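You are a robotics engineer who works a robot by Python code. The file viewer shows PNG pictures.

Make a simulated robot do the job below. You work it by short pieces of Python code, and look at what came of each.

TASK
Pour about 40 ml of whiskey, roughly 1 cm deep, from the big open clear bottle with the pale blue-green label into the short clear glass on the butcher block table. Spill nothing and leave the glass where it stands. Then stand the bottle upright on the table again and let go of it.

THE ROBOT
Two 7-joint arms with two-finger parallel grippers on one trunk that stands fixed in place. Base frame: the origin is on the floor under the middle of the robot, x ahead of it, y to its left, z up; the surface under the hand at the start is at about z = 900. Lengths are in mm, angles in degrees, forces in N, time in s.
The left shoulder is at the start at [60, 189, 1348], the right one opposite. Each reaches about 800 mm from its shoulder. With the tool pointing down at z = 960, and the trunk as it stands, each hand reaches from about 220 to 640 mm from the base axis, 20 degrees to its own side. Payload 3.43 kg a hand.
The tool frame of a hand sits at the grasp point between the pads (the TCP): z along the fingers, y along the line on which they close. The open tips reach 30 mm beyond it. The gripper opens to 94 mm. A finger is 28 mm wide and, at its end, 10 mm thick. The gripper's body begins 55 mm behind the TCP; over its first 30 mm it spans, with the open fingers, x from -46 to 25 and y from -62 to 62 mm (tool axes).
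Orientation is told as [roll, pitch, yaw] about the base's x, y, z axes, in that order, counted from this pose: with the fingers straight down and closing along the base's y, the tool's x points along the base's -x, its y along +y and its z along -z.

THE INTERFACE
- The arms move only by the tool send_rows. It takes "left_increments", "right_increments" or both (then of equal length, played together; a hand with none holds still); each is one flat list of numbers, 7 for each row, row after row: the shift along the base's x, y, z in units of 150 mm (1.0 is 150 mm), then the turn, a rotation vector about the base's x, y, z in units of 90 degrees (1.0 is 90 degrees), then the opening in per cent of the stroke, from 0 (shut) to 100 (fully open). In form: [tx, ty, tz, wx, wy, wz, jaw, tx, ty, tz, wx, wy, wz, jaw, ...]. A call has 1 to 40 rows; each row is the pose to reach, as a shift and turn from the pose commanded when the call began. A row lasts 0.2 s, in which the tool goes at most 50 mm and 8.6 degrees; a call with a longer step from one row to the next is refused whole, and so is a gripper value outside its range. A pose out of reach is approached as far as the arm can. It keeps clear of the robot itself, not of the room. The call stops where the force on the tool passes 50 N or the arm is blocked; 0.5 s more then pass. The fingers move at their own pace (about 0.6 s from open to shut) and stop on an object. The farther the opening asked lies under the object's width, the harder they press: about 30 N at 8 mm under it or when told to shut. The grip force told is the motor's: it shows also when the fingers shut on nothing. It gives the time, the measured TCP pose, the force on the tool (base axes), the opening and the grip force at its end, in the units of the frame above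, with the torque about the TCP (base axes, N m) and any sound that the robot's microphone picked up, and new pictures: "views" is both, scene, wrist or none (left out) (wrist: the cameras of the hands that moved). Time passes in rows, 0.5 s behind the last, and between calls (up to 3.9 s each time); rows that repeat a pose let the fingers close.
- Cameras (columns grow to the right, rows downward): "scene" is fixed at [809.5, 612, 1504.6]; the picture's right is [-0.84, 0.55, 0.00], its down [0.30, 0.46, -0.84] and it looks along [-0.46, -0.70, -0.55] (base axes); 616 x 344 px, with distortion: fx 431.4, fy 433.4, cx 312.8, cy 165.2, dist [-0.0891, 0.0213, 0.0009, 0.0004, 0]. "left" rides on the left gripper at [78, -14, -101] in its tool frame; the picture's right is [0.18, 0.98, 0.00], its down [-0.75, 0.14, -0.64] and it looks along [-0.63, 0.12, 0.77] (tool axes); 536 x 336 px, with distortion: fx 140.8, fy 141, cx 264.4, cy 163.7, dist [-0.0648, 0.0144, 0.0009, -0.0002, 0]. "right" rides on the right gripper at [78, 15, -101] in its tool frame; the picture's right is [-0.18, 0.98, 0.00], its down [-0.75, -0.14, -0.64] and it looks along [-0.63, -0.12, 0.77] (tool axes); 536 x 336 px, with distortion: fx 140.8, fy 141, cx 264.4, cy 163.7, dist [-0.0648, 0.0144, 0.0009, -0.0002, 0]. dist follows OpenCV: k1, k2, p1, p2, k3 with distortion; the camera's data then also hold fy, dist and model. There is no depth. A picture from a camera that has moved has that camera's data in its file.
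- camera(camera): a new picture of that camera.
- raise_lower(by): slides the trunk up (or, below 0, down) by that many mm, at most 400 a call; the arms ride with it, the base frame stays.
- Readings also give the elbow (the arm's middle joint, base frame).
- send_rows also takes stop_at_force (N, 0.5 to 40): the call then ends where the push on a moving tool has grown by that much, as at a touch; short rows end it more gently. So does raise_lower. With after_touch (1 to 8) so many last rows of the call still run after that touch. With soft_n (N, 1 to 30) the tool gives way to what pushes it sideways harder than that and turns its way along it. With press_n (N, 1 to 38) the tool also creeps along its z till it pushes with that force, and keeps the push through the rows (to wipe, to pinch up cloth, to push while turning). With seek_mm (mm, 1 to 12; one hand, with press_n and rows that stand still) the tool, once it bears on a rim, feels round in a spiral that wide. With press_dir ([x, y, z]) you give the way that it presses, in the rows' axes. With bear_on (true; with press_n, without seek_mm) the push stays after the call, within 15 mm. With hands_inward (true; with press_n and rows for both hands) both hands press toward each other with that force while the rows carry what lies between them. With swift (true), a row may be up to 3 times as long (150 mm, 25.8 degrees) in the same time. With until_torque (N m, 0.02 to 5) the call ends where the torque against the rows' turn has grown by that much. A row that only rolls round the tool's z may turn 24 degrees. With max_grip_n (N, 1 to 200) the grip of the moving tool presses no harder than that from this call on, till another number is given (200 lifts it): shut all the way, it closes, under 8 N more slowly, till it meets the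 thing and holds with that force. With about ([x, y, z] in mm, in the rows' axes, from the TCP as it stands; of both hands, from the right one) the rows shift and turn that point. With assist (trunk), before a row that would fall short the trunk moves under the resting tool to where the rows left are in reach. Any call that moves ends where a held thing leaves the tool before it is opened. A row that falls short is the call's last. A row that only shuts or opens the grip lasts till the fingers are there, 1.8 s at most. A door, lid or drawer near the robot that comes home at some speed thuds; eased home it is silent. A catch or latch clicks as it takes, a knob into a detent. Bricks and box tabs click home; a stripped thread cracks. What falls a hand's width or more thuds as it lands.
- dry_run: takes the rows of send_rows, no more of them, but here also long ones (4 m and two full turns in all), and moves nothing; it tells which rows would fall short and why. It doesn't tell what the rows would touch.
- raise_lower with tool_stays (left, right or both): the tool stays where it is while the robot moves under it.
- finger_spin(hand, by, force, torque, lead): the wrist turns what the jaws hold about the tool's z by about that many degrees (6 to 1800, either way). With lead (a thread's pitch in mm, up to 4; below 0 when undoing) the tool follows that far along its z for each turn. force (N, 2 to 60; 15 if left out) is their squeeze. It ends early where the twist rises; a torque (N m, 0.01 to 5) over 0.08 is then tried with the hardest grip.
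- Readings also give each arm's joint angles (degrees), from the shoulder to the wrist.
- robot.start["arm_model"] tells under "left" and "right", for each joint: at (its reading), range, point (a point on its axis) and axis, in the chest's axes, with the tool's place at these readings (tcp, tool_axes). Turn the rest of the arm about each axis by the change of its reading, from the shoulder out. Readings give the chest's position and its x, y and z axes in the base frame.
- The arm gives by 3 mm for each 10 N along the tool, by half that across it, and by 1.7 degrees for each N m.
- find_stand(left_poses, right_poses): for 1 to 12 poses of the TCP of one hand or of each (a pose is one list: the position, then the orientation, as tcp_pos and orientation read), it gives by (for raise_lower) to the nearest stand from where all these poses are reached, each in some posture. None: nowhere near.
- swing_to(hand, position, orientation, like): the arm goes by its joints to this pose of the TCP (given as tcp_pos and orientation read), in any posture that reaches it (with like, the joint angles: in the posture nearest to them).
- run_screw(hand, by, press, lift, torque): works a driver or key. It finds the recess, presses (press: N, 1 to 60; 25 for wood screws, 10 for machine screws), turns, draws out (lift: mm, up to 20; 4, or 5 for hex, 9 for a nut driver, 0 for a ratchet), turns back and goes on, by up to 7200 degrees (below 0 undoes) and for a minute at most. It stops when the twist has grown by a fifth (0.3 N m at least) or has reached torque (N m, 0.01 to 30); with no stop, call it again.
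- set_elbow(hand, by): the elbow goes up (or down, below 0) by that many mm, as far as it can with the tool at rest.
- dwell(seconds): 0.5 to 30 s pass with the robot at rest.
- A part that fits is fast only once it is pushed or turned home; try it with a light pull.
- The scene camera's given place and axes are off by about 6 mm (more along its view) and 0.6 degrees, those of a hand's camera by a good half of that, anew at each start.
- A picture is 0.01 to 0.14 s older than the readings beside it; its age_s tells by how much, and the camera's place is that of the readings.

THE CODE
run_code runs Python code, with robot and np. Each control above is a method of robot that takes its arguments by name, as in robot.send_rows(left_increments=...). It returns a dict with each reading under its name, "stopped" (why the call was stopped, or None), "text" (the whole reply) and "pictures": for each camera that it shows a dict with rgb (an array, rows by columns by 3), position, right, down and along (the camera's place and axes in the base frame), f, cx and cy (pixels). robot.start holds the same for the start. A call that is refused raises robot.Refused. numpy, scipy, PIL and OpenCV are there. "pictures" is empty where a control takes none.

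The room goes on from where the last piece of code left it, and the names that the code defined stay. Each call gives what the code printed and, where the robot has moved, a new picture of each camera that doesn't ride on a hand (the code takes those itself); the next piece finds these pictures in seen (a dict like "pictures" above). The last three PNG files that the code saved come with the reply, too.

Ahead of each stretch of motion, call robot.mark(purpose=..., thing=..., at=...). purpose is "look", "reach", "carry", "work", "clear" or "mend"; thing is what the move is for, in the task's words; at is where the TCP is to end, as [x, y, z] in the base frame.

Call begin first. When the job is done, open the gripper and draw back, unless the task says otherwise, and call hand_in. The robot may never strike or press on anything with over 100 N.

Request:
begin()

```text
The code runs in /workdir/runs/start0.
time_s: 0.0
left_tcp_pos: [346.2, 227.9, 1269.5]
left_orientation: [0.0, 0.1, -0.1]
left_force: [-0.2, -0.1, -0.3]
left_torque: [-0.01, 0.04, -0.01]
left_finger_gap: 93.7
left_grasp_force: 0.2
left_joint angles: [7.7, 7.7, 2.1, 128.8, 0.0, 41.4, -7.7]
left_elbow: [142.7, 200.3, 1654.6]
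right_tcp_pos: [399.8, -106.6, 1256.6]
right_orientation: [0.1, 0.1, 0.1]
right_force: [-0.1, 0.1, -1.0]
right_torque: [-0.01, 0.0, 0.0]
right_finger_gap: 93.9
right_grasp_force: 0.1
right_joint angles: [-13.6, 14.7, 8.7, 112.5, 0.0, 44.2, 13.6]
right_elbow: [190.6, -158.7, 1632.0]
trunk travel left (down, up): [-920.0, 70.0]
chest position: [1.5, 0.3, 1347.8]
chest axes: [[1.0, 0.0, -0.0011], [0.0, 1.0, -0.0003], [0.0011, 0.0003, 1.0]]
at 0 s; pictures: scene
```

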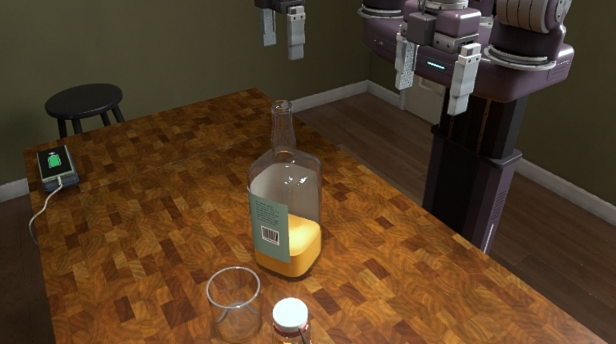

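```python
from PIL import Image
import cv2, json
print({k:v for k,v in robot.start.items() if k not in('pictures','text')})
P={}
for c in ['scene','left','right']:
    r=robot.camera(camera=c)
    p=r['pictures'][c]; P[c]=p
    print(c,{k:v for k,v in p.items() if k!='rgb'})
    Image.fromarray(p['rgb']).resize((p['rgb'].shape[1]*3,p['rgb'].shape[0]*3),Image.LANCZOS).save(c+'.png')
```

```text
{'stopped': None, 'time_s': 0.0, 'left_tcp_pos': [346.2, 227.9, 1269.5], 'left_orientation': [0.0, 0.1, -0.1], 'left_force': [-0.2, -0.1, -0.3], 'left_torque': [-0.01, 0.04, -0.01], 'left_finger_gap': 93.7, 'left_grasp_force': 0.2, 'left_joint angles': [7.7, 7.7, 2.1, 128.8, 0.0, 41.4, -7.7], 'left_elbow': [142.7, 200.3, 1654.6], 'right_tcp_pos': [399.8, -106.6, 1256.6], 'right_orientation': [0.1, 0.1, 0.1], 'right_force': [-0.1, 0.1, -1.0], 'right_torque': [-0.01, 0.0, 0.0], 'right_finger_gap': 93.9, 'right_grasp_force': 0.1, 'right_joint angles': [-13.6, 14.7, 8.7, 112.5, 0.0, 44.2, 13.6], 'right_elbow': [190.6, -158.7, 1632.0], 'trunk travel left (down, up)': [-920.0, 70.0], 'chest position': [1.5, 0.3, 1347.8], 'chest axes': [[1.0, 0.0, -0.0011], [0.0, 1.0, -0.0003], [0.0011, 0.0003, 1.0]], 'arm_model': {'left': {'at': [7.72, 7.69, 2.11, 128.84, 0.0, 41.36, -7.72], 'range': [[-129.0, 129.0], [-18.0, 155.0], [-26.0, 95.0], [2.0, 147.0], [-164.0, 164.0], [-115.0, 55.0], [-172.0, 172.0]], 'point': [[58.6, 188.4, -99.5], [58.5, 188.4, 0.5], [79.4, 191.2, 157.9], [139.8, 199.4, 308.5], [222.4, 210.6, 266.5], [342.9, 226.9, 128.6], [343.0, 227.0, 58.6]], 'axis': [[-0.0011, -0.0003, 1.0], [-0.1343, 0.9909, 0.0002], [-0.1343, 0.9909, 0.0002], [-0.1343, 0.9909, 0.0002], [-0.6556, -0.089, 0.7498], [-0.1343, 0.9909, 0.0002], [-0.0011, -0.0003, 1.0]], 'slides': [False, False, False, False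, False, False, False], 'tcp': [343.2, 227.0, -76.4], 'tool_axes': [[-1.0, 0.0001, -0.0011], [0.0001, 1.0, 0.0003], [0.0011, 0.0003, -1.0]]}, 'right': {'at': [-13.61, 14.66, 8.68, 112.48, -0.01, 44.18, 13.61], 'range': [[-129.0, 129.0], [-18.0, 155.0], [-26.0, 95.0], [2.0, 147.0], [-164.0, 164.0], [-115.0, 55.0], [-172.0, 172.0]], 'point': [[58.6, -189.2, -99.6], [58.5, -189.2, 0.4], [97.4, -179.8, 154.0], [189.3, -157.6, 286.2], [272.1, -137.5, 248.4], [396.9, -107.3, 116.6], [396.9, -107.3, 46.6]], 'axis': [[0.0011, 0.0003, -1.0], [-0.2353, 0.9719, 0.0], [-0.2353, 0.9719, 0.0], [-0.2353, 0.9719, 0.0], [0.6781, 0.1642, -0.7164], [-0.2354, 0.9719, 0.0], [0.001, 0.0002, -1.0]], 'slides': [False, False, False, False, False, False, False], 'tcp': [397.1, -107.3, -88.4], 'tool_axes': [[-1.0, -0.0001, -0.001], [-0.0001, 1.0, 0.0002], [0.001, 0.0002, -1.0]]}}}
scene {'position': array([ 809.5,  612. , 1504.6]), 'right': array([-0.8362,  0.5485,  0.    ]), 'down': array([ 0.3017,  0.46  , -0.8351]), 'along': array([-0.458 , -0.6983, -0.5501]), 'f': 431.4, 'cx': 312.8, 'cy': 165.2, 'fy': 433.4, 'dist': array([-0.0891,  0.0213,  0.0009,  0.0004,  0.    ]), 'model': 'radial', 'age_s': 0.026}
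left {'position': array([ 270. ,  212.6, 1370.1]), 'right': array([-0.1833,  0.983 ,  0.0019]), 'down': array([0.7558, 0.1398, 0.6397]), 'along': array([ 0.6287,  0.1187, -0.7685]), 'f': 140.8, 'cx': 264.4, 'cy': 163.7, 'fy': 141.0, 'dist': array([-0.0648,  0.0144,  0.0009, -0.0002,  0.    ]), 'model': 'radial', 'age_s': 0.046}
right {'position': array([ 322. ,  -92.9, 1359.6]), 'right': array([ 0.1838,  0.9829, -0.0012]), 'down': array([ 0.7542, -0.1402,  0.6414]), 'along': array([ 0.6304, -0.1188, -0.7671]), 'f': 140.8, 'cx': 264.4, 'cy': 163.7, 'fy': 141.0, 'dist': array([-0.0648,  0.0144,  0.0009, -0.0002,  0.    ]), 'model': 'radial', 'age_s': 0.044}
at 0 s; pictures: scene.png, left.png, right.png
```

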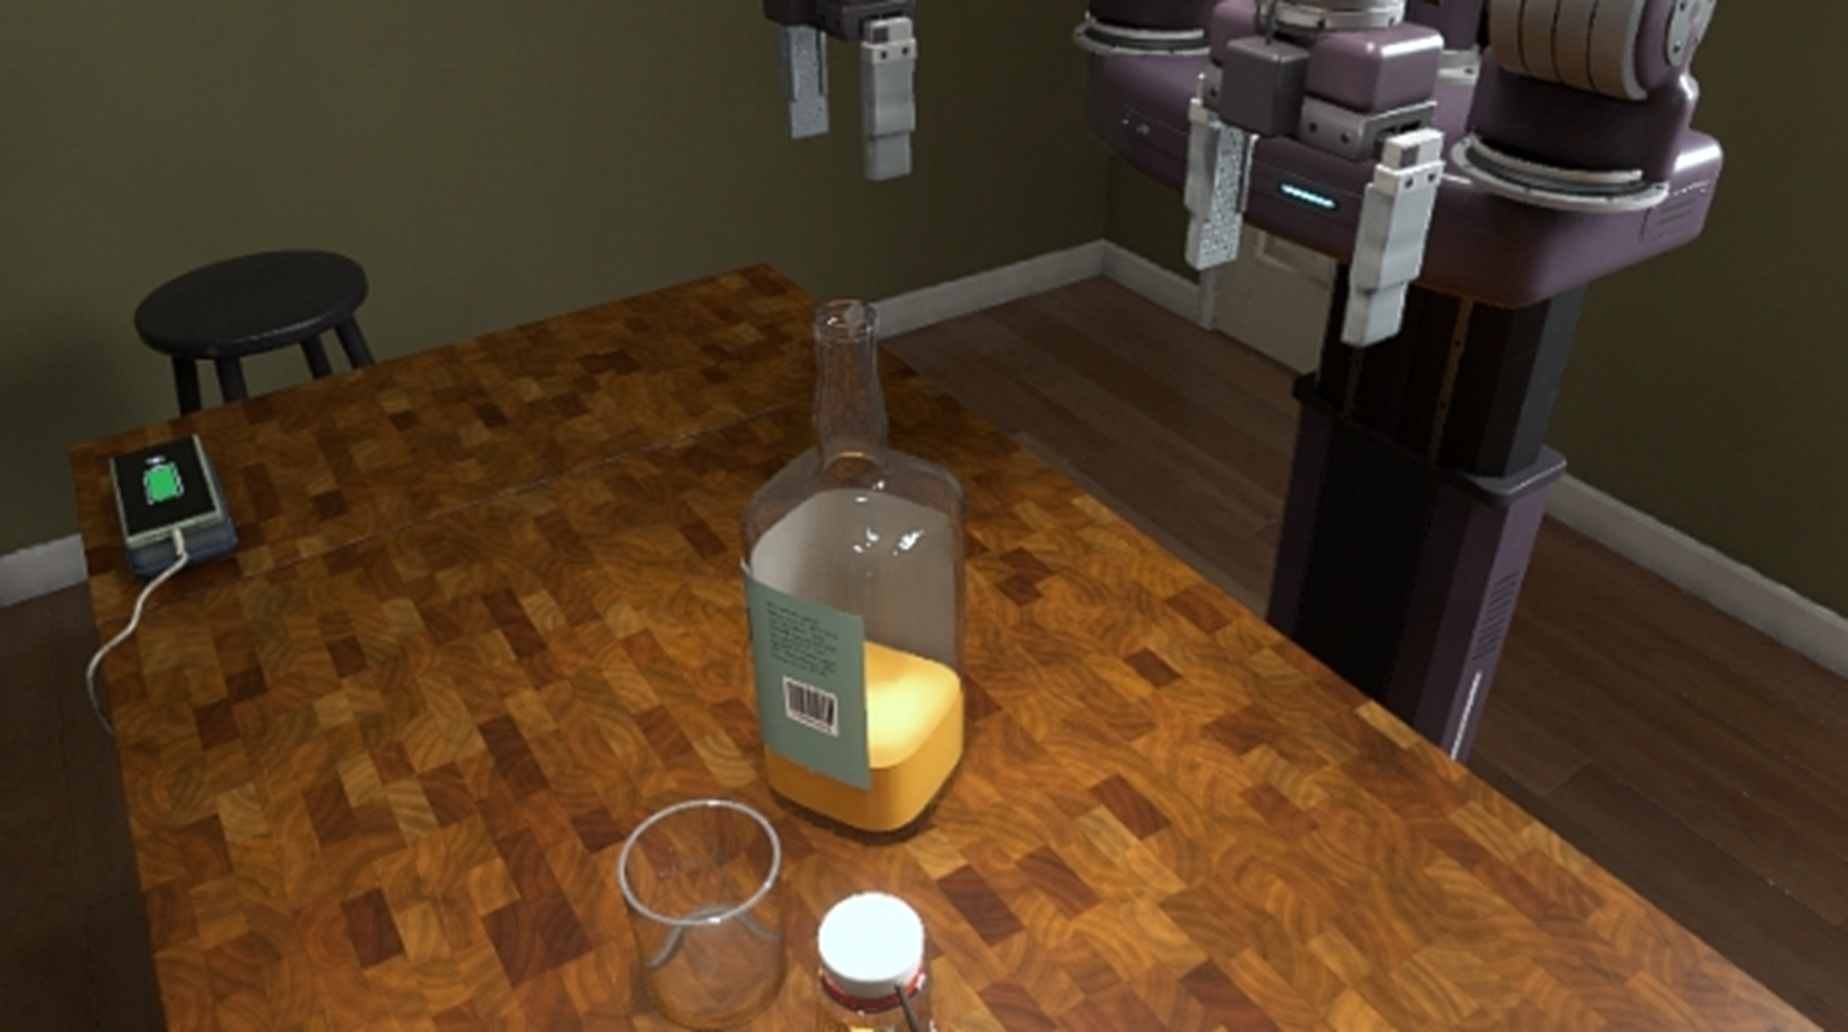

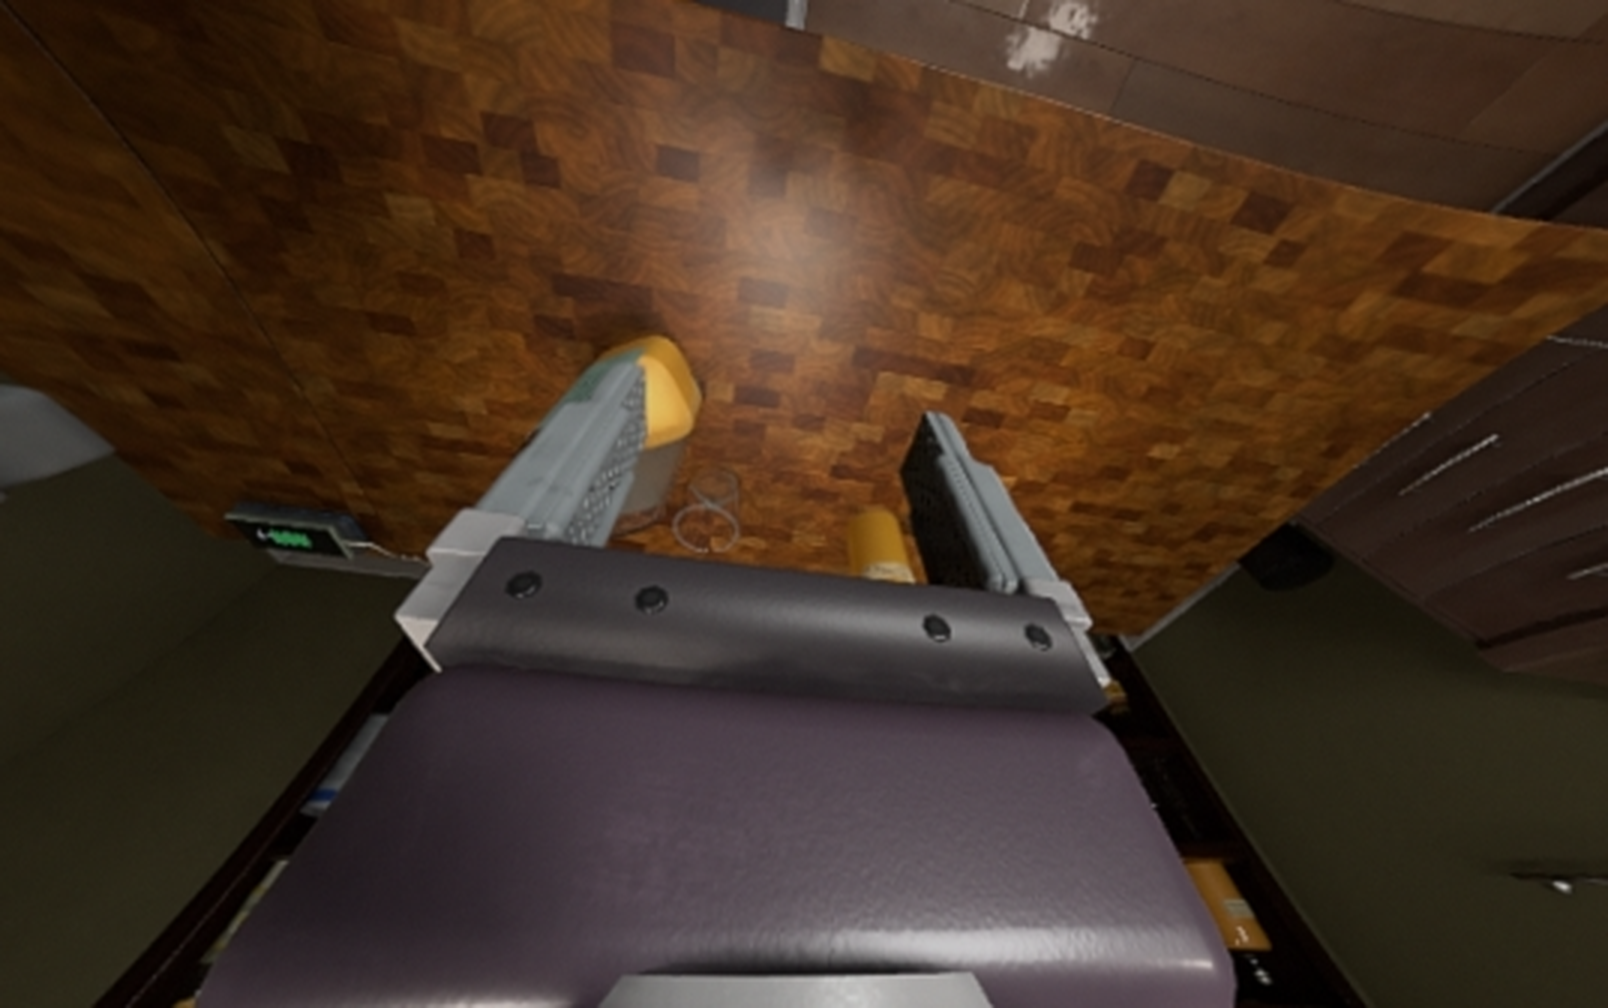

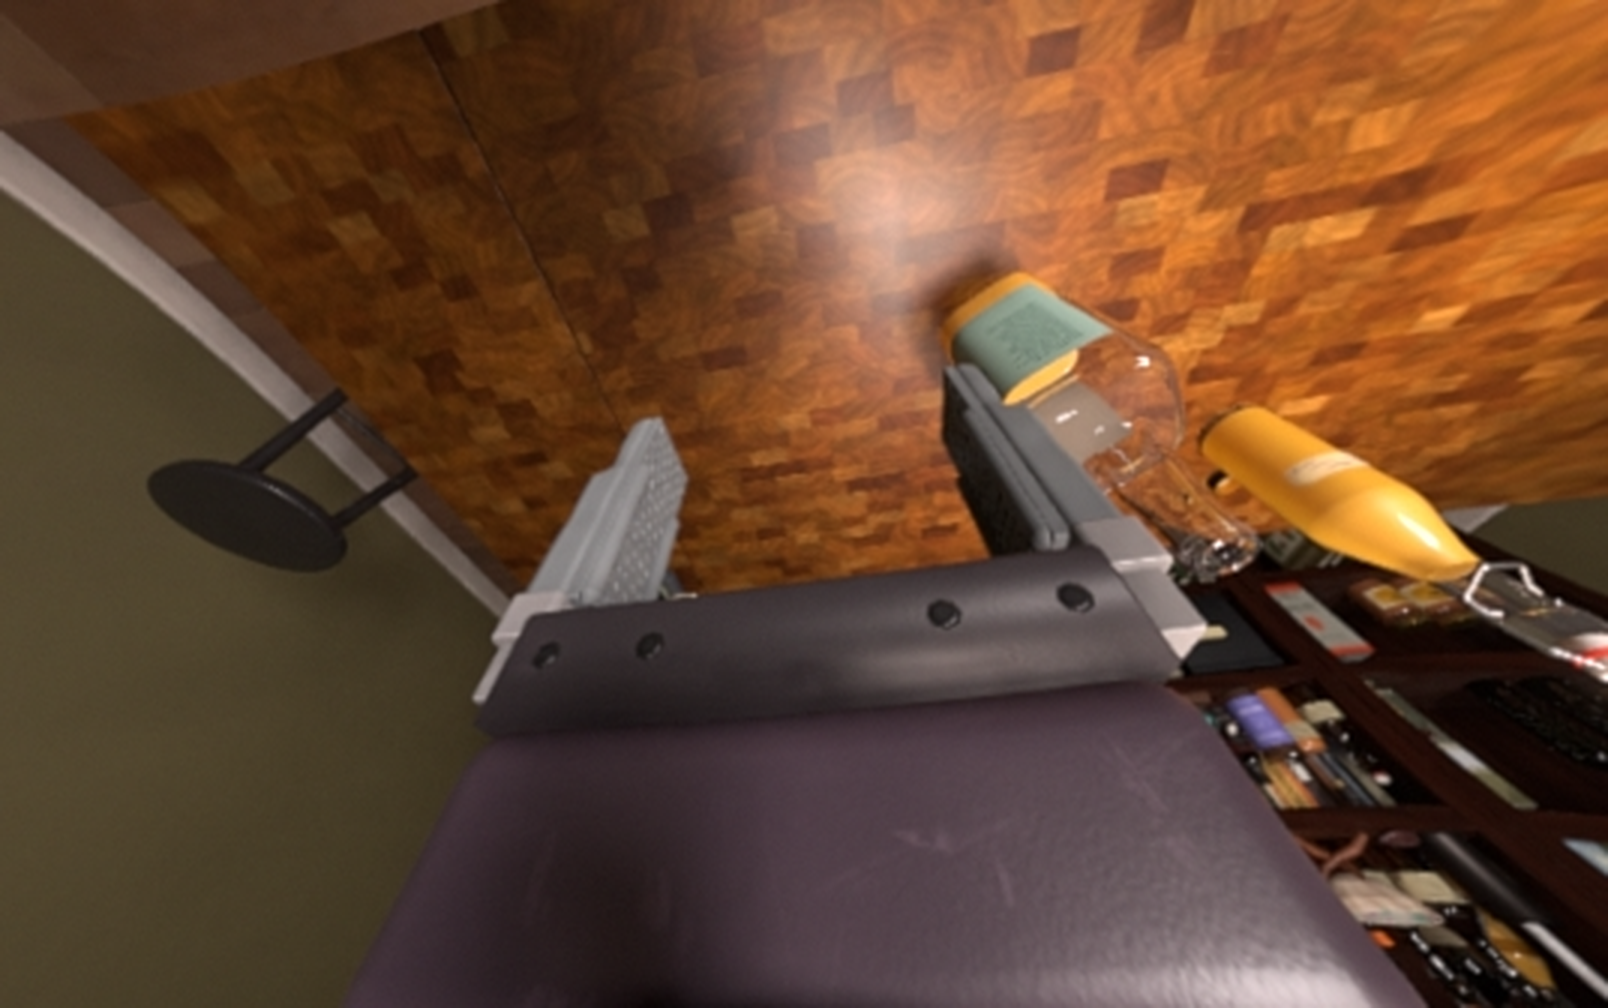

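```python
def K(p): return np.array([[p['f'],0,p['cx']],[0,p.get('fy',p['f']),p['cy']],[0,0,1.]])
def ray(p,u,v):
    n=cv2.undistortPointsIter(np.array([[[u,v]]],float),K(p),np.array(p['dist'],float),None,None,(3,100,1e-10))[0,0]
    d=n[0]*p['right']+n[1]*p['down']+p['along']; return d/np.linalg.norm(d)
def onz(p,u,v,z):
    d=ray(p,u,v); return p['position']+d*(z-p['position'][2])/d[2]
def proj(p,X):
    X=np.atleast_2d(np.array(X,float))-p['position']
    c=np.stack([X@p['right'],X@p['down'],X@p['along']],1)
    return cv2.projectPoints(c,np.zeros(3),np.zeros(3),K(p),np.array(p['dist'],float))[0][:,0]
def tri(obs):
    A=np.zeros((3,3));b=np.zeros(3)
    for p,u,v in obs:
        d=ray(p,u,v);M=np.eye(3)-np.outer(d,d);A+=M;b+=M@p['position']
    X=np.linalg.solve(A,b)
    return X,[np.round(proj(p,X)[0]-[u,v],1) for p,u,v in obs]
from PIL import ImageDraw
def zoom(p,box,s,name,grid=10,lines=None,gain=1.0):
    rgb=p['rgb'] if isinstance(p,dict) else p
    rgb=np.clip(255*(rgb/255.)**(1/gain),0,255).astype(np.uint8)
    im=Image.fromarray(rgb).crop(box).resize(((box[2]-box[0])*s,(box[3]-box[1])*s),Image.BICUBIC)
    d=ImageDraw.Draw(im)
    if grid:
        for u in range((box[0]//grid+1)*grid,box[2],grid):
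            x=(u-box[0]+.5)*s; d.line([x,0,x,8],fill=(0,255,255)); d.text((x-8,9),str(u),fill=(0,255,255))
        for v in range((box[1]//grid+1)*grid,box[3],grid):
            y=(v-box[1]+.5)*s; d.line([0,y,8,y],fill=(0,255,255)); d.text((10,y-5),str(v),fill=(0,255,255))
    for L in (lines or []):
        uv=proj(p,L); xy=[((u-box[0]+.5)*s,(v-box[1]+.5)*s) for u,v in uv]
        if len(xy)>1: d.line(xy,fill=(0,255,0),width=1)
        else: d.ellipse([xy[0][0]-3,xy[0][1]-3,xy[0][0]+3,xy[0][1]+3],outline=(0,255,0))
    im.save(name); return im
def avg(c,n=6):
    ps=[robot.camera(camera=c)['pictures'][c] for i in range(n)]
    p=dict(ps[-1]); p['rgb']=np.mean([q['rgb'] for q in ps],0).round().astype(np.uint8); return p
P0={c:avg(c) for c in ['scene','left','right']}
zoom(P0['scene'],(190,90,350,344),6,'a.png',gain=1.3)
zoom(P0['left'],(170,90,330,210),9,'b.png',gain=1.4)
zoom(P0['right'],(300,70,536,240),6,'c.png',gain=1.2)
print(robot.camera(camera='scene')['text'])
```

```text
taken
at 0 s; pictures: a.png, b.png, c.png
```

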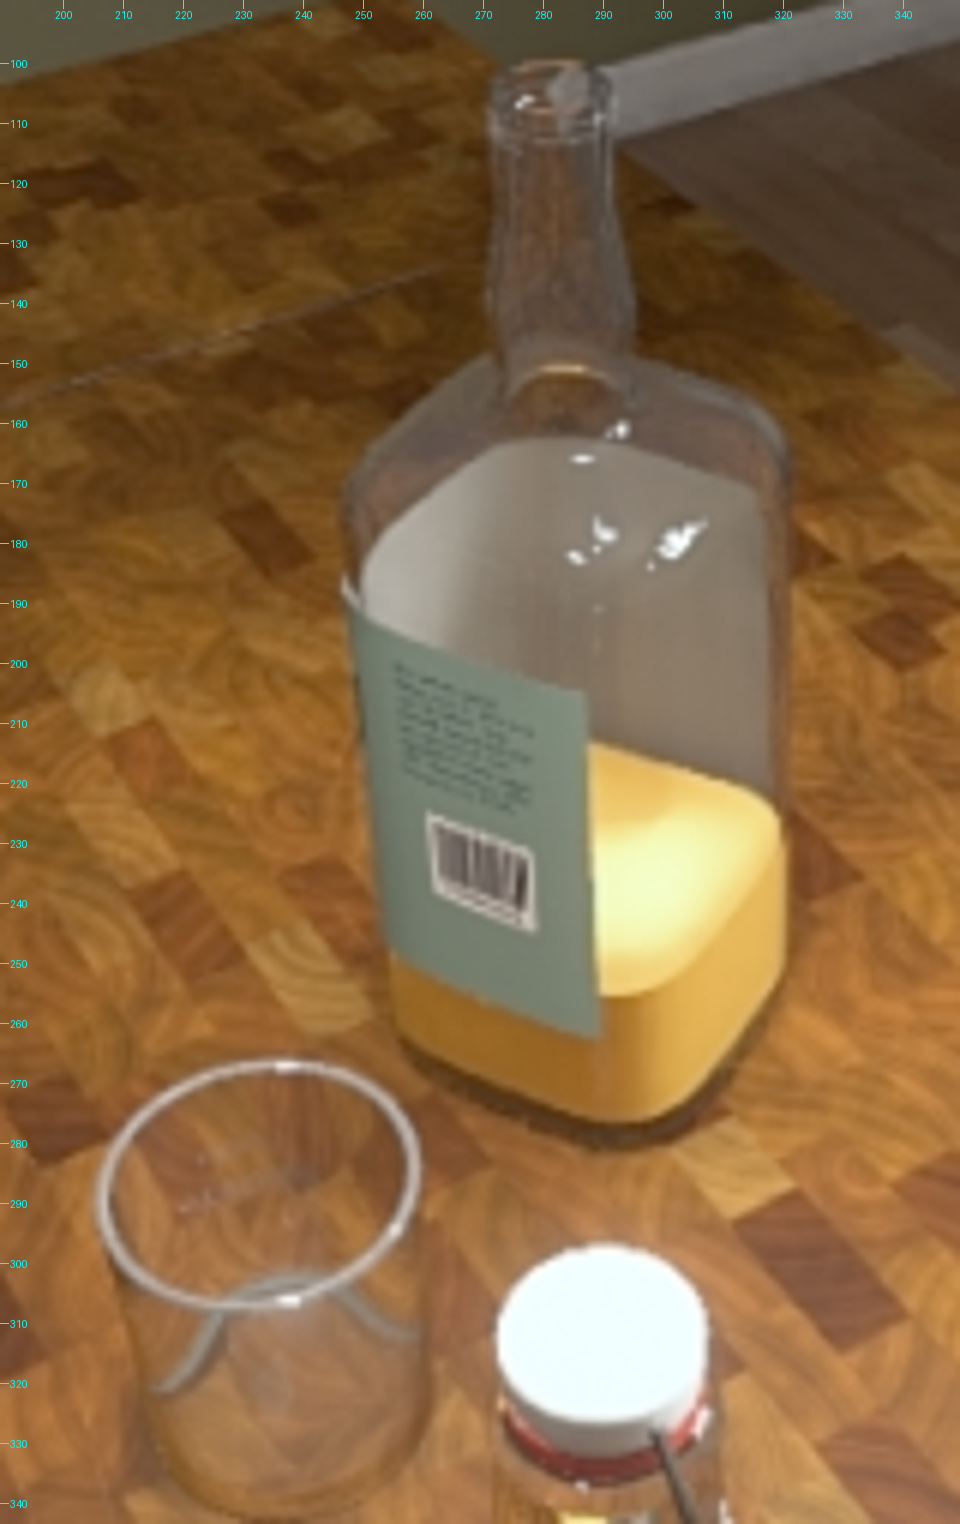

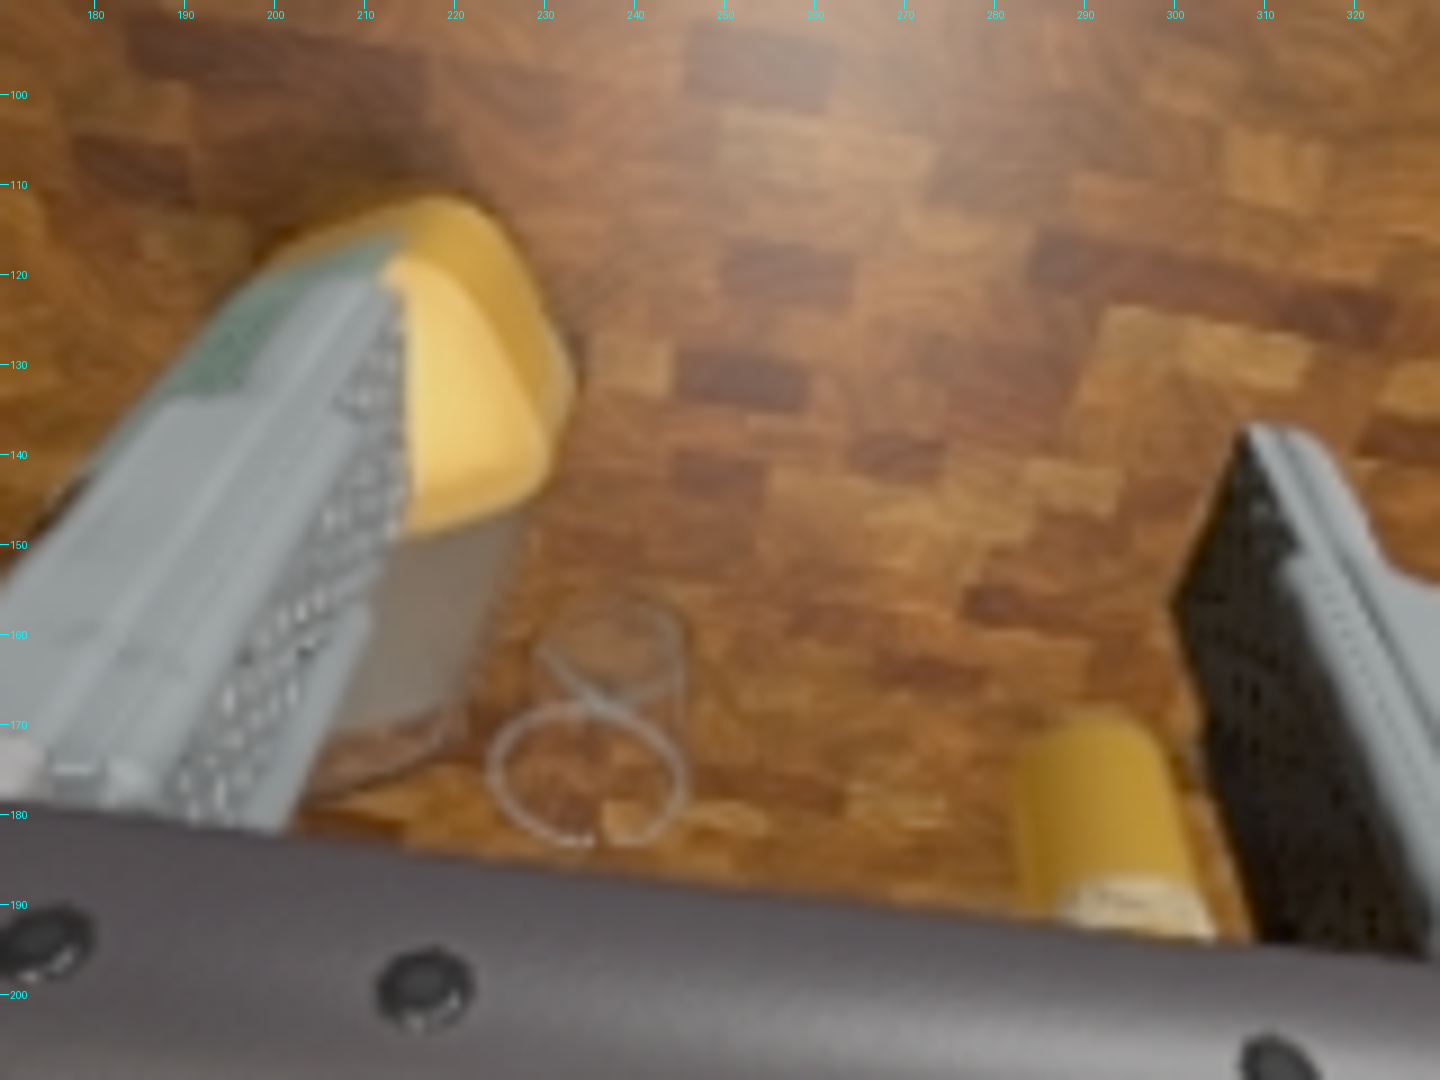

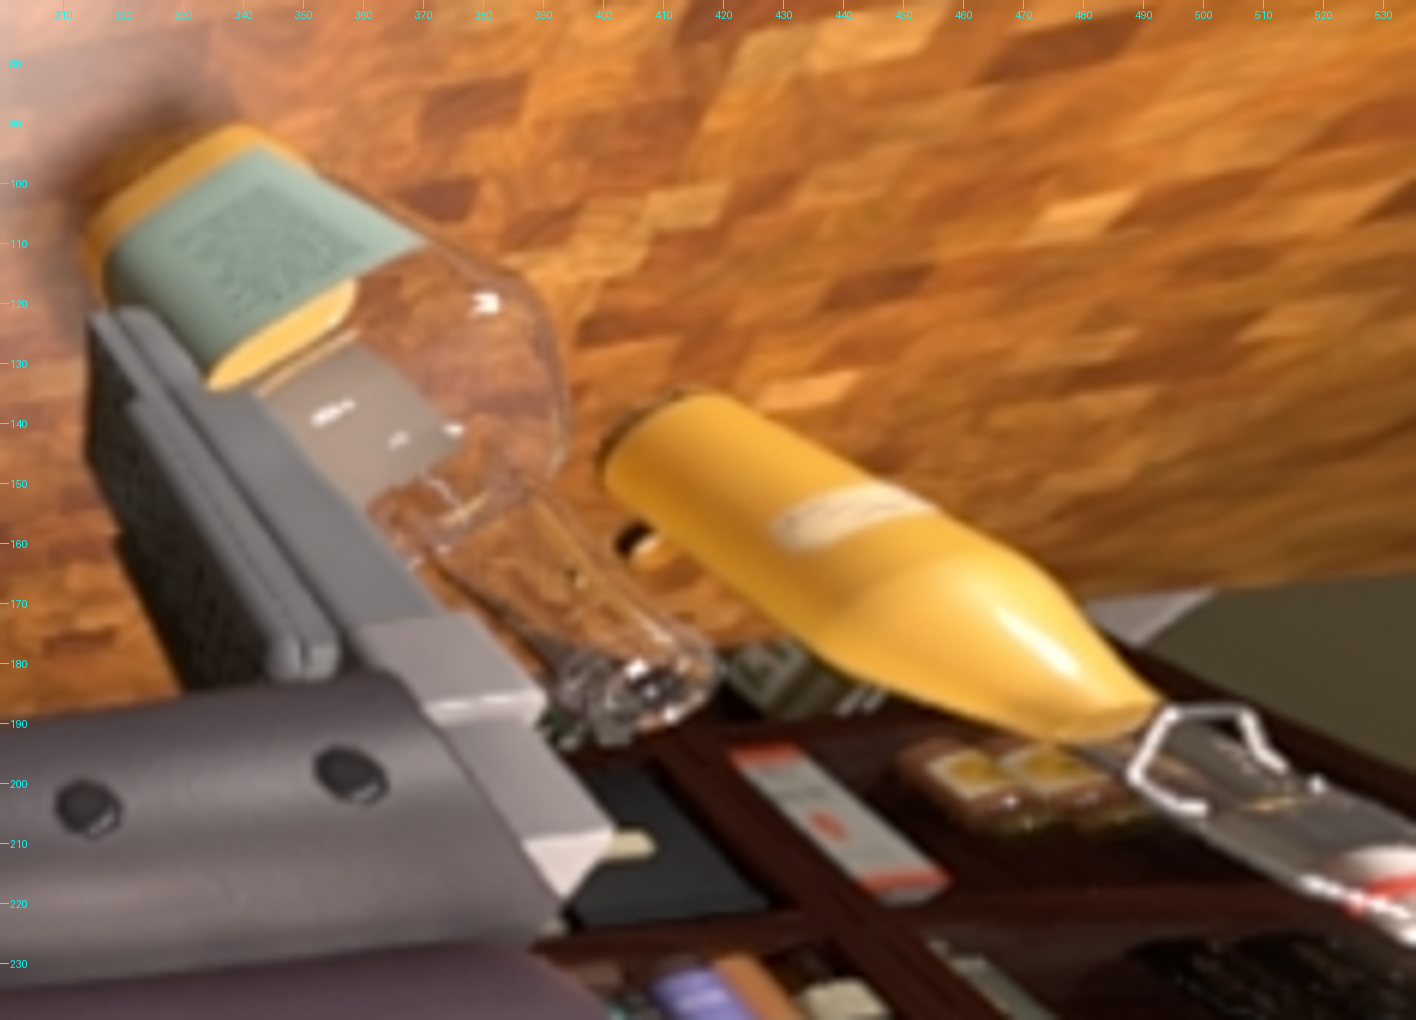

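```python
np.set_printoptions(precision=2,suppress=True)
S,L,R=P0['scene'],P0['left'],P0['right']
print('mouth',tri([(S,281.3,105),(R,407,186)]))
print('glass rim',tri([(S,232.5,287),(L,234.8,175.6)]))
print('glass bottom',tri([(S,238,323),(L,237,161)]))
print('juice top',tri([(S,290,314),(R,535,222)]))
print('juice base',onz(L,290,174,905),onz(R,411,145,905))
for uv in [(255,264),(290,281),(302,278),(320,254)]: print(uv,onz(S,*uv,900))
def ortho(p,z,x0=200,x1=900,y0=-300,y1=600,res=1):
    xs=np.arange(x1,x0,-res);ys=np.arange(y1,y0,-res)
    X,Y=np.meshgrid(xs,ys,indexing='ij')
    uv=proj(p,np.stack([X.ravel(),Y.ravel(),np.full(X.size,z)],1)).astype(np.float32)
    return cv2.remap(p['rgb'],uv[:,0].reshape(X.shape),uv[:,1].reshape(X.shape),cv2.INTER_CUBIC)
for n,p in zip('abc',(S,L,R)): Image.fromarray(ortho(p,900)).save(n+'.png')
```

```text
mouth (array([ 523.04,   95.06, 1223.01]), [array([2.2, 0.7]), array([-1.6,  1.8])])
glass rim (array([666.66, 169.89, 983.85]), [array([0.7, 0.7]), array([-0.3,  0.2])])
glass bottom (array([667.2 , 166.33, 892.65]), [array([-0., -0.]), array([0., 0.])])
juice top (array([ 702.24,  416.63, 1214.94]), [array([1.2, 0.1]), array([-1. ,  0.2])])
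juice base [689.5  411.26 905.  ] [706.28 430.14 905.  ]
(255, 264) [584.38  68.36 900.  ]
(290, 281) [550.02 140.64 900.  ]
(302, 278) [527.91 146.52 900.  ]
(320, 254) [466.07 113.93 900.  ]
at 0 s; pictures: a.png, b.png, c.png
```

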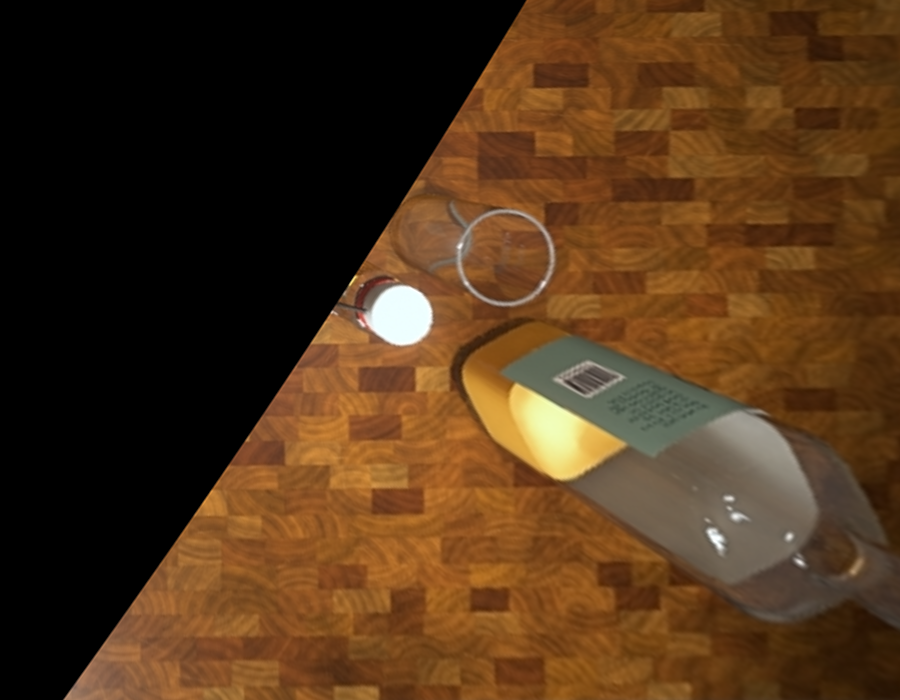

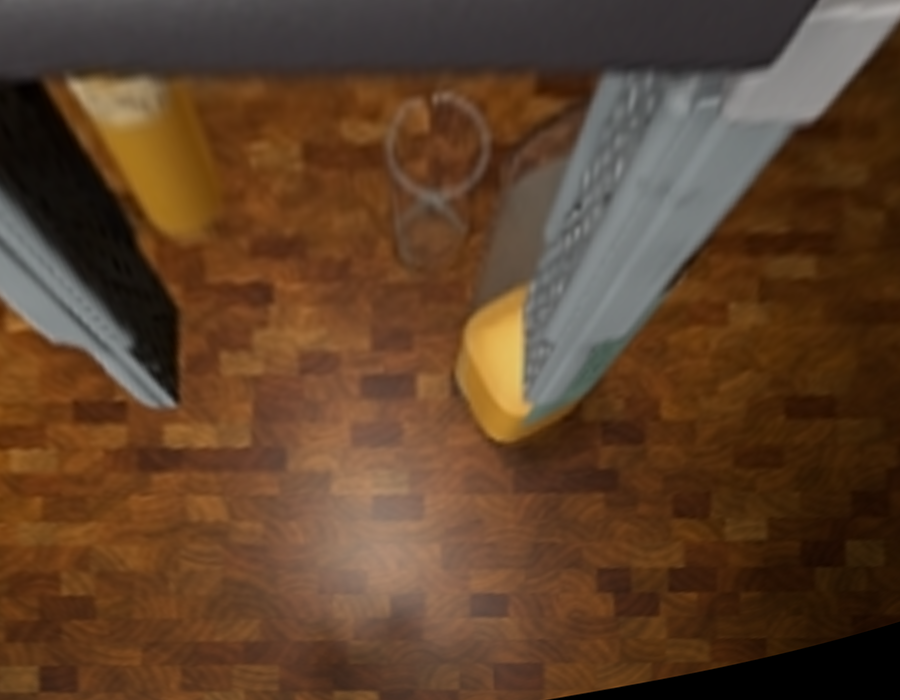

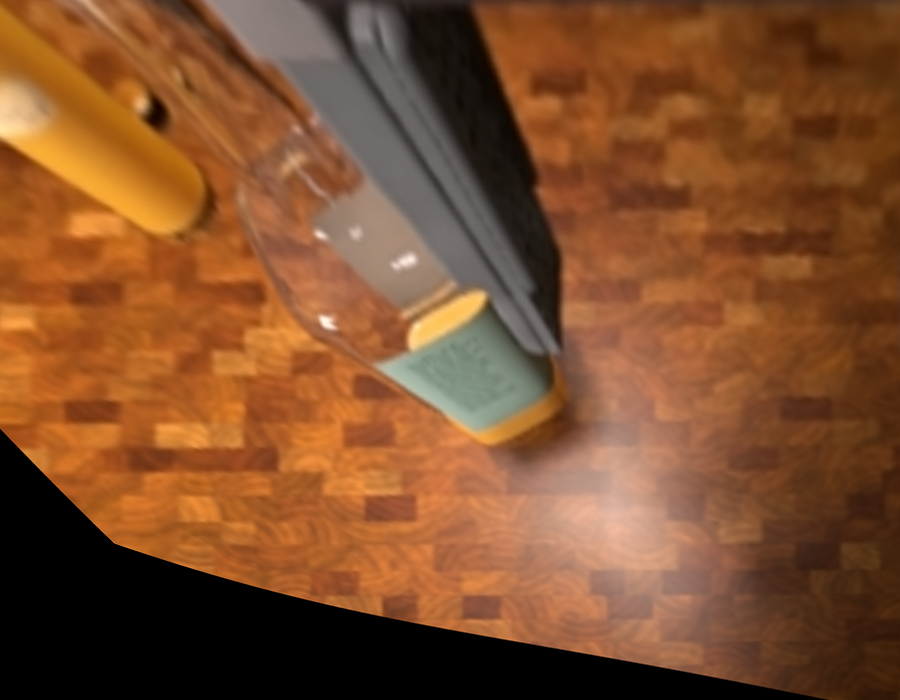

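```python
from scipy.optimize import least_squares
from scipy.spatial.transform import Rotation as Rot
def hp(im):
    g=np.log(cv2.cvtColor(im,cv2.COLOR_RGB2GRAY).astype(np.float32)+10)
    return cv2.GaussianBlur(g,(0,0),2)-cv2.GaussianBlur(g,(0,0),14)
def matches(pa,pb,z=900,x0=200,x1=950,y0=-500,y1=700,h=36,s=22,th=0.8):
    A=ortho(pa,z,x0,x1,y0,y1);B=ortho(pb,z,x0,x1,y0,y1);a=hp(A);b=hp(B);out=[]
    for i in range(h+s,a.shape[0]-h-s,30):
        for j in range(h+s,a.shape[1]-h-s,30):
            if A[i-h:i+h,j-h:j+h].sum(2).min()<10 or B[i-h:i+h,j-h:j+h].sum(2).min()<10: continue
            m=cv2.matchTemplate(b[i-h-s:i+h+s,j-h-s:j+h+s],a[i-h:i+h,j-h:j+h],cv2.TM_CCOEFF_NORMED)
            k,l=np.unravel_index(m.argmax(),m.shape)
            if m.max()<th or k in(0,2*s) or l in (0,2*s): continue
            dk=0.5*(m[k-1,l]-m[k+1,l])/(m[k-1,l]-2*m[k,l]+m[k+1,l]);dl=0.5*(m[k,l-1]-m[k,l+1])/(m[k,l-1]-2*m[k,l]+m[k,l+1])
            out.append((proj(pa,[x1-i,y1-j,z])[0],proj(pb,[x1-(i+k-s+dk),y1-(j+l-s+dl),z])[0]))
    return out
M={(0,1):matches(S,L),(0,2):matches(S,R),(1,2):matches(L,R)}
print({k:len(v) for k,v in M.items()})
def adj(p,x):
    q=dict(p);Rm=Rot.from_rotvec(np.radians(x[3:6])).as_matrix()
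    q['position']=p['position']+x[:3]
    for k in('right','down','along'):q[k]=Rm@p[k]
    return q
def onzN(p,uv,z):
    n=cv2.undistortPointsIter(np.array(uv,float).reshape(-1,1,2),K(p),np.array(p['dist'],float),None,None,(3,50,1e-10))[:,0]
    d=n[:,:1]*p['right']+n[:,1:]*p['down']+p['along']
    return p['position']+d*((z-p['position'][2])/d[:,2:])
def res(x):
    c=[adj(p,x[6*i:6*i+6]) for i,p in enumerate((S,L,R))];r=[]
    for (a,b),m in M.items():
        ua=np.array([k[0] for k in m]);ub=np.array([k[1] for k in m])
        r.append(((proj(c[b],onzN(c[a],ua,x[18]))-ub)/0.3).ravel())
    sg=np.array([4,4,4,.35,.35,.35]+[2,2,2,.22,.22,.22]*2)
    r.append(x[:18]/sg);r.append([(x[18]-900)/5])
    return np.concatenate(r)
sol=least_squares(res,np.r_[np.zeros(18),900],loss='soft_l1')
print(sol.x[:18].reshape(3,6),sol.x[18],np.median(abs(sol.fun))*.3, np.sqrt(np.diag(np.linalg.inv(sol.jac.T@sol.jac))))
cal=sol.x.copy()
zoom(S,(240,0,500,130),6,'a.png',gain=1.2)
zoom(S,(236,140,336,290),9,'b.png',gain=1.2)
```

```text
{(0, 1): 203, (0, 2): 189, (1, 2): 213}
[[-7.57 -0.03 -0.33 -0.08 -0.2  -0.26]
 [-0.56  3.51  1.56  0.06 -0.21 -0.13]
 [ 2.02 -3.46 -2.2   0.2  -0.12  0.05]] 902.2729218935216 0.05309666985525041 [4.42 3.45 2.19 0.03 0.02 0.16 1.8  3.04 1.87 0.04 0.04 0.16 1.91 4.16
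 1.89 0.04 0.05 0.16 3.65]
at 0 s; pictures: a.png, b.png
```

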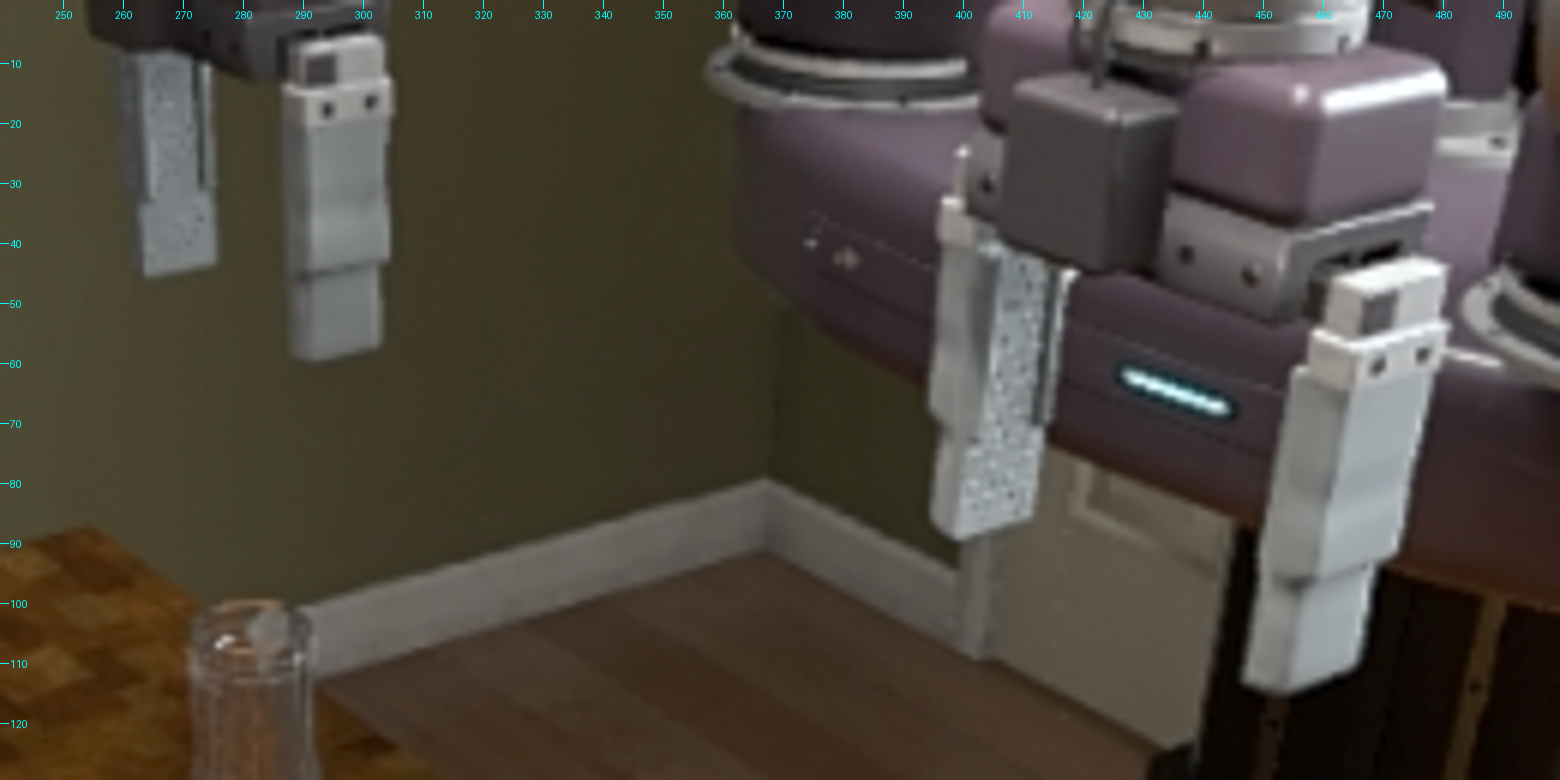

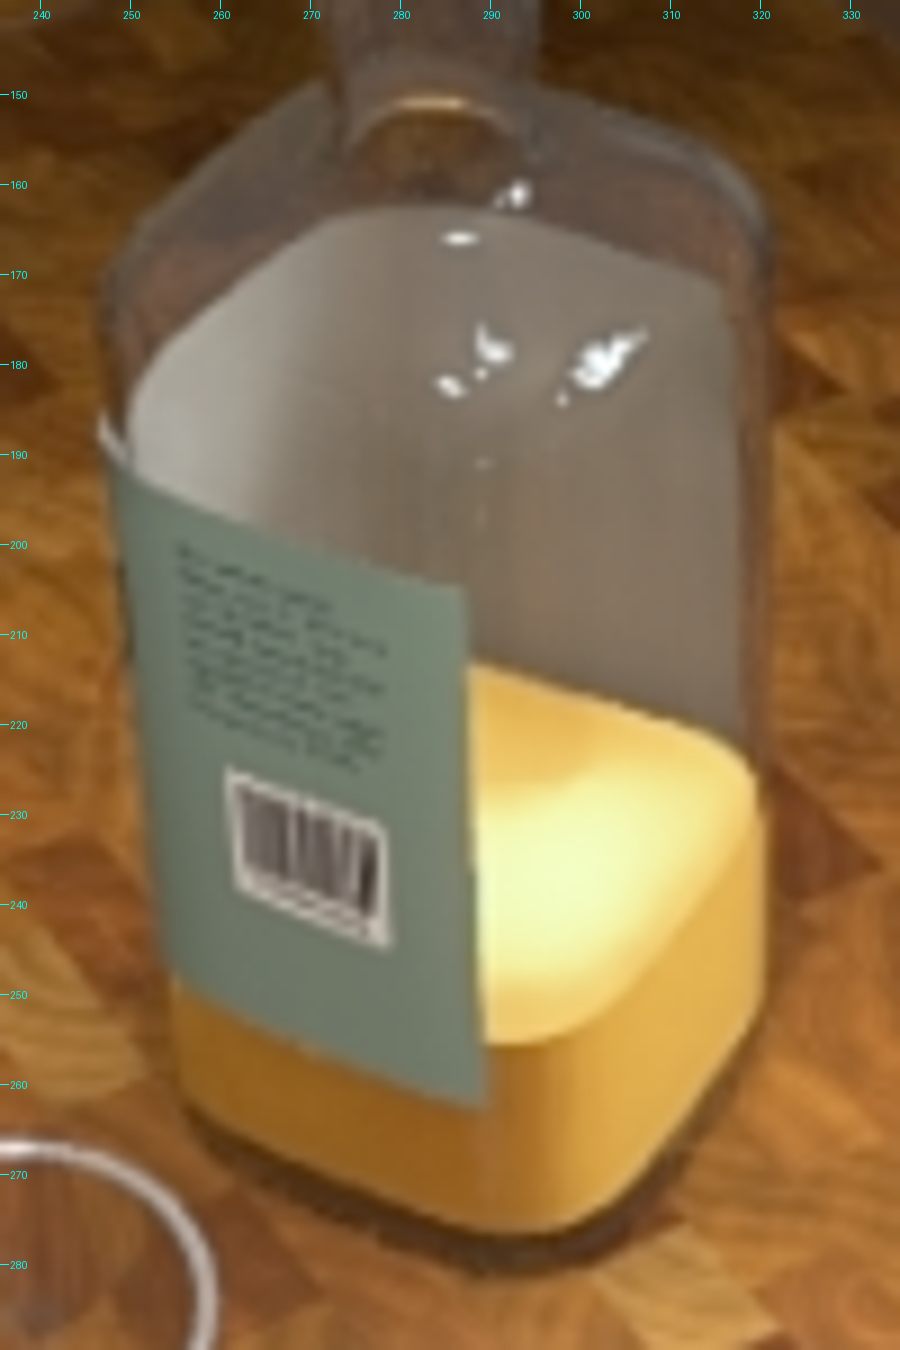

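```python
def fing(w,t,tip):
    l=np.array([346.2,227.9,1269.5-tip]);r=np.array([399.8,-106.6,1256.6-tip]);g=46.9
    return np.array([l+[w,g,0],l+[w,g+t,0],l+[-w,g+t,0],l+[w,-g-t,0],l+[w,-g,0],l+[-w,-g,0],r+[w,g+t,0],r+[-w,g+t,0],r+[w,-g,0],r+[-w,-g,0]])
fuv=np.array([(446.7,113.3),(454,115),(466,110.3),(394.5,86.5),(398.5,89.3),(411.3,85.5),(291,59.6),(303,57.3),(263.5,45.5),(275.5,43.5)])
print(proj(adj(S,cal[:6]),fing(11,10,30))-fuv)
def res2(x):
    return np.r_[res(x[:19]),((proj(adj(S,x[:6]),fing(x[19],x[20],x[21]))-fuv)/0.6).ravel(),(x[21]-30)/1]
sol=least_squares(res2,np.r_[cal,11,10,30],loss='soft_l1',f_scale=2)
print(sol.x[:18].reshape(3,6),sol.x[18:],sol.fun[-21:]*.6)
cal=sol.x.copy()
Sc,Lc,Rc=[adj(p,cal[6*i:6*i+6]) for i,p in enumerate((S,L,R))]
print('mouth',tri([(Sc,281.3,105),(Rc,407,186)]))
print('glass rim',tri([(Sc,232.5,287),(Lc,234.8,175.6)]))
def rsq(c,a,b,r,yaw,z,n=10):
    pts=[]
    for k,(sx,sy) in enumerate([(1,1),(-1,1),(-1,-1),(1,-1)]):
        for t in np.linspace(k*np.pi/2,(k+1)*np.pi/2,n): pts.append([sx*(a/2-r)+r*np.cos(t),sy*(b/2-r)+r*np.sin(t)])
    pts.append(pts[0]);pts=np.array(pts);y=np.radians(yaw)
    pts=pts@np.array([[np.cos(y),np.sin(y)],[-np.sin(y),np.cos(y)]])+c
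    return np.c_[pts,np.full(len(pts),z)]
def sdf(X,c,a,b,r,yaw):
    y=np.radians(yaw);q=abs((X[:,:2]-c)@np.array([[np.cos(y),-np.sin(y)],[np.sin(y),np.cos(y)]]))-[a/2-r,b/2-r]
    return np.linalg.norm(np.maximum(q,0),axis=1)+np.minimum(q.max(1),0)-r
topS=[(288,213),(300,216.7),(312,220.3),(317,223),(319.3,228),(316.5,235),(309,244.5),(303,251.5),(297,254.8),(290,255.3)]
botS=[(256,261),(260,265),(270,270),(282,275),(292,276.6),(300,274.7),(306,269.5),(313,260),(319,252)]
topL=[(214,118.3),(219,120.5),(224,128),(230,139),(230,143),(226,146.3),(216,149.3)]
botL=[(200,118),(208,114),(217,111.3),(222,112),(226,116.5),(230,124),(233,131)]
botR=[(315,106),(322,99.5),(332,93),(339,90.3),(344,92)]
def r3(x):
    c=x[:2];o=[]
    for p,uv,z in[(Sc,topS,x[6]),(Sc,botS,x[7]),(Lc,topL,x[6]),(Lc,botL,x[7]),(Rc,botR,x[7])]:
        o.append(sdf(onzN(p,uv,z),c,x[2],x[3],x[4],x[5]))
    return np.concatenate(o)
s3=least_squares(r3,[520,90,100,100,20,30,960,910]);print(s3.x,s3.fun)
```

```text
[[ 1.59  0.88]
 [-0.08  1.99]
 [-1.44  2.69]
 [ 1.93  2.01]
 [ 2.45  1.43]
 [ 0.09  2.07]
 [ 1.12  2.01]
 [-0.84  2.01]
 [ 2.08  1.45]
 [-0.43  1.49]]
[[-8.07  0.67 -2.54 -0.09 -0.2  -0.29]
 [-0.77  4.79 -0.39  0.06 -0.22 -0.17]
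 [ 1.71 -1.82 -4.03  0.19 -0.1   0.01]] [900.79  13.16  11.33  28.96] [ 0.08 -0.94 -0.82  0.53 -0.06  0.47 -0.25  0.02  0.87 -0.28  0.59 -0.23
 -0.18  0.79 -0.13  0.34  0.46  0.13 -0.16 -0.21 -0.63]
mouth (array([ 516.74,   92.66, 1221.34]), [array([-1.1, -0.3]), array([ 0.8, -0.9])])
glass rim (array([660.84, 175.62, 989.73]), [array([0., 0.]), array([-0.,  0.])])
[515.25  90.53 103.59 102.58  27.72  28.14 963.93 910.33] [-3.35 -2.09 -0.43  0.61  0.22  0.46  0.22 -0.24 -0.27 -1.51  0.74 -0.59
  0.22  0.05 -1.66 -1.31 -0.59 -0.55  0.57 -1.3  -1.71 -2.17 -0.8   0.88
  1.33  1.49  0.42  1.13  0.6   2.32  0.45  1.22  0.22 -0.33  1.45  0.43
  1.43  2.41]
at 0 s; pictures: none, as the robot has not moved
```

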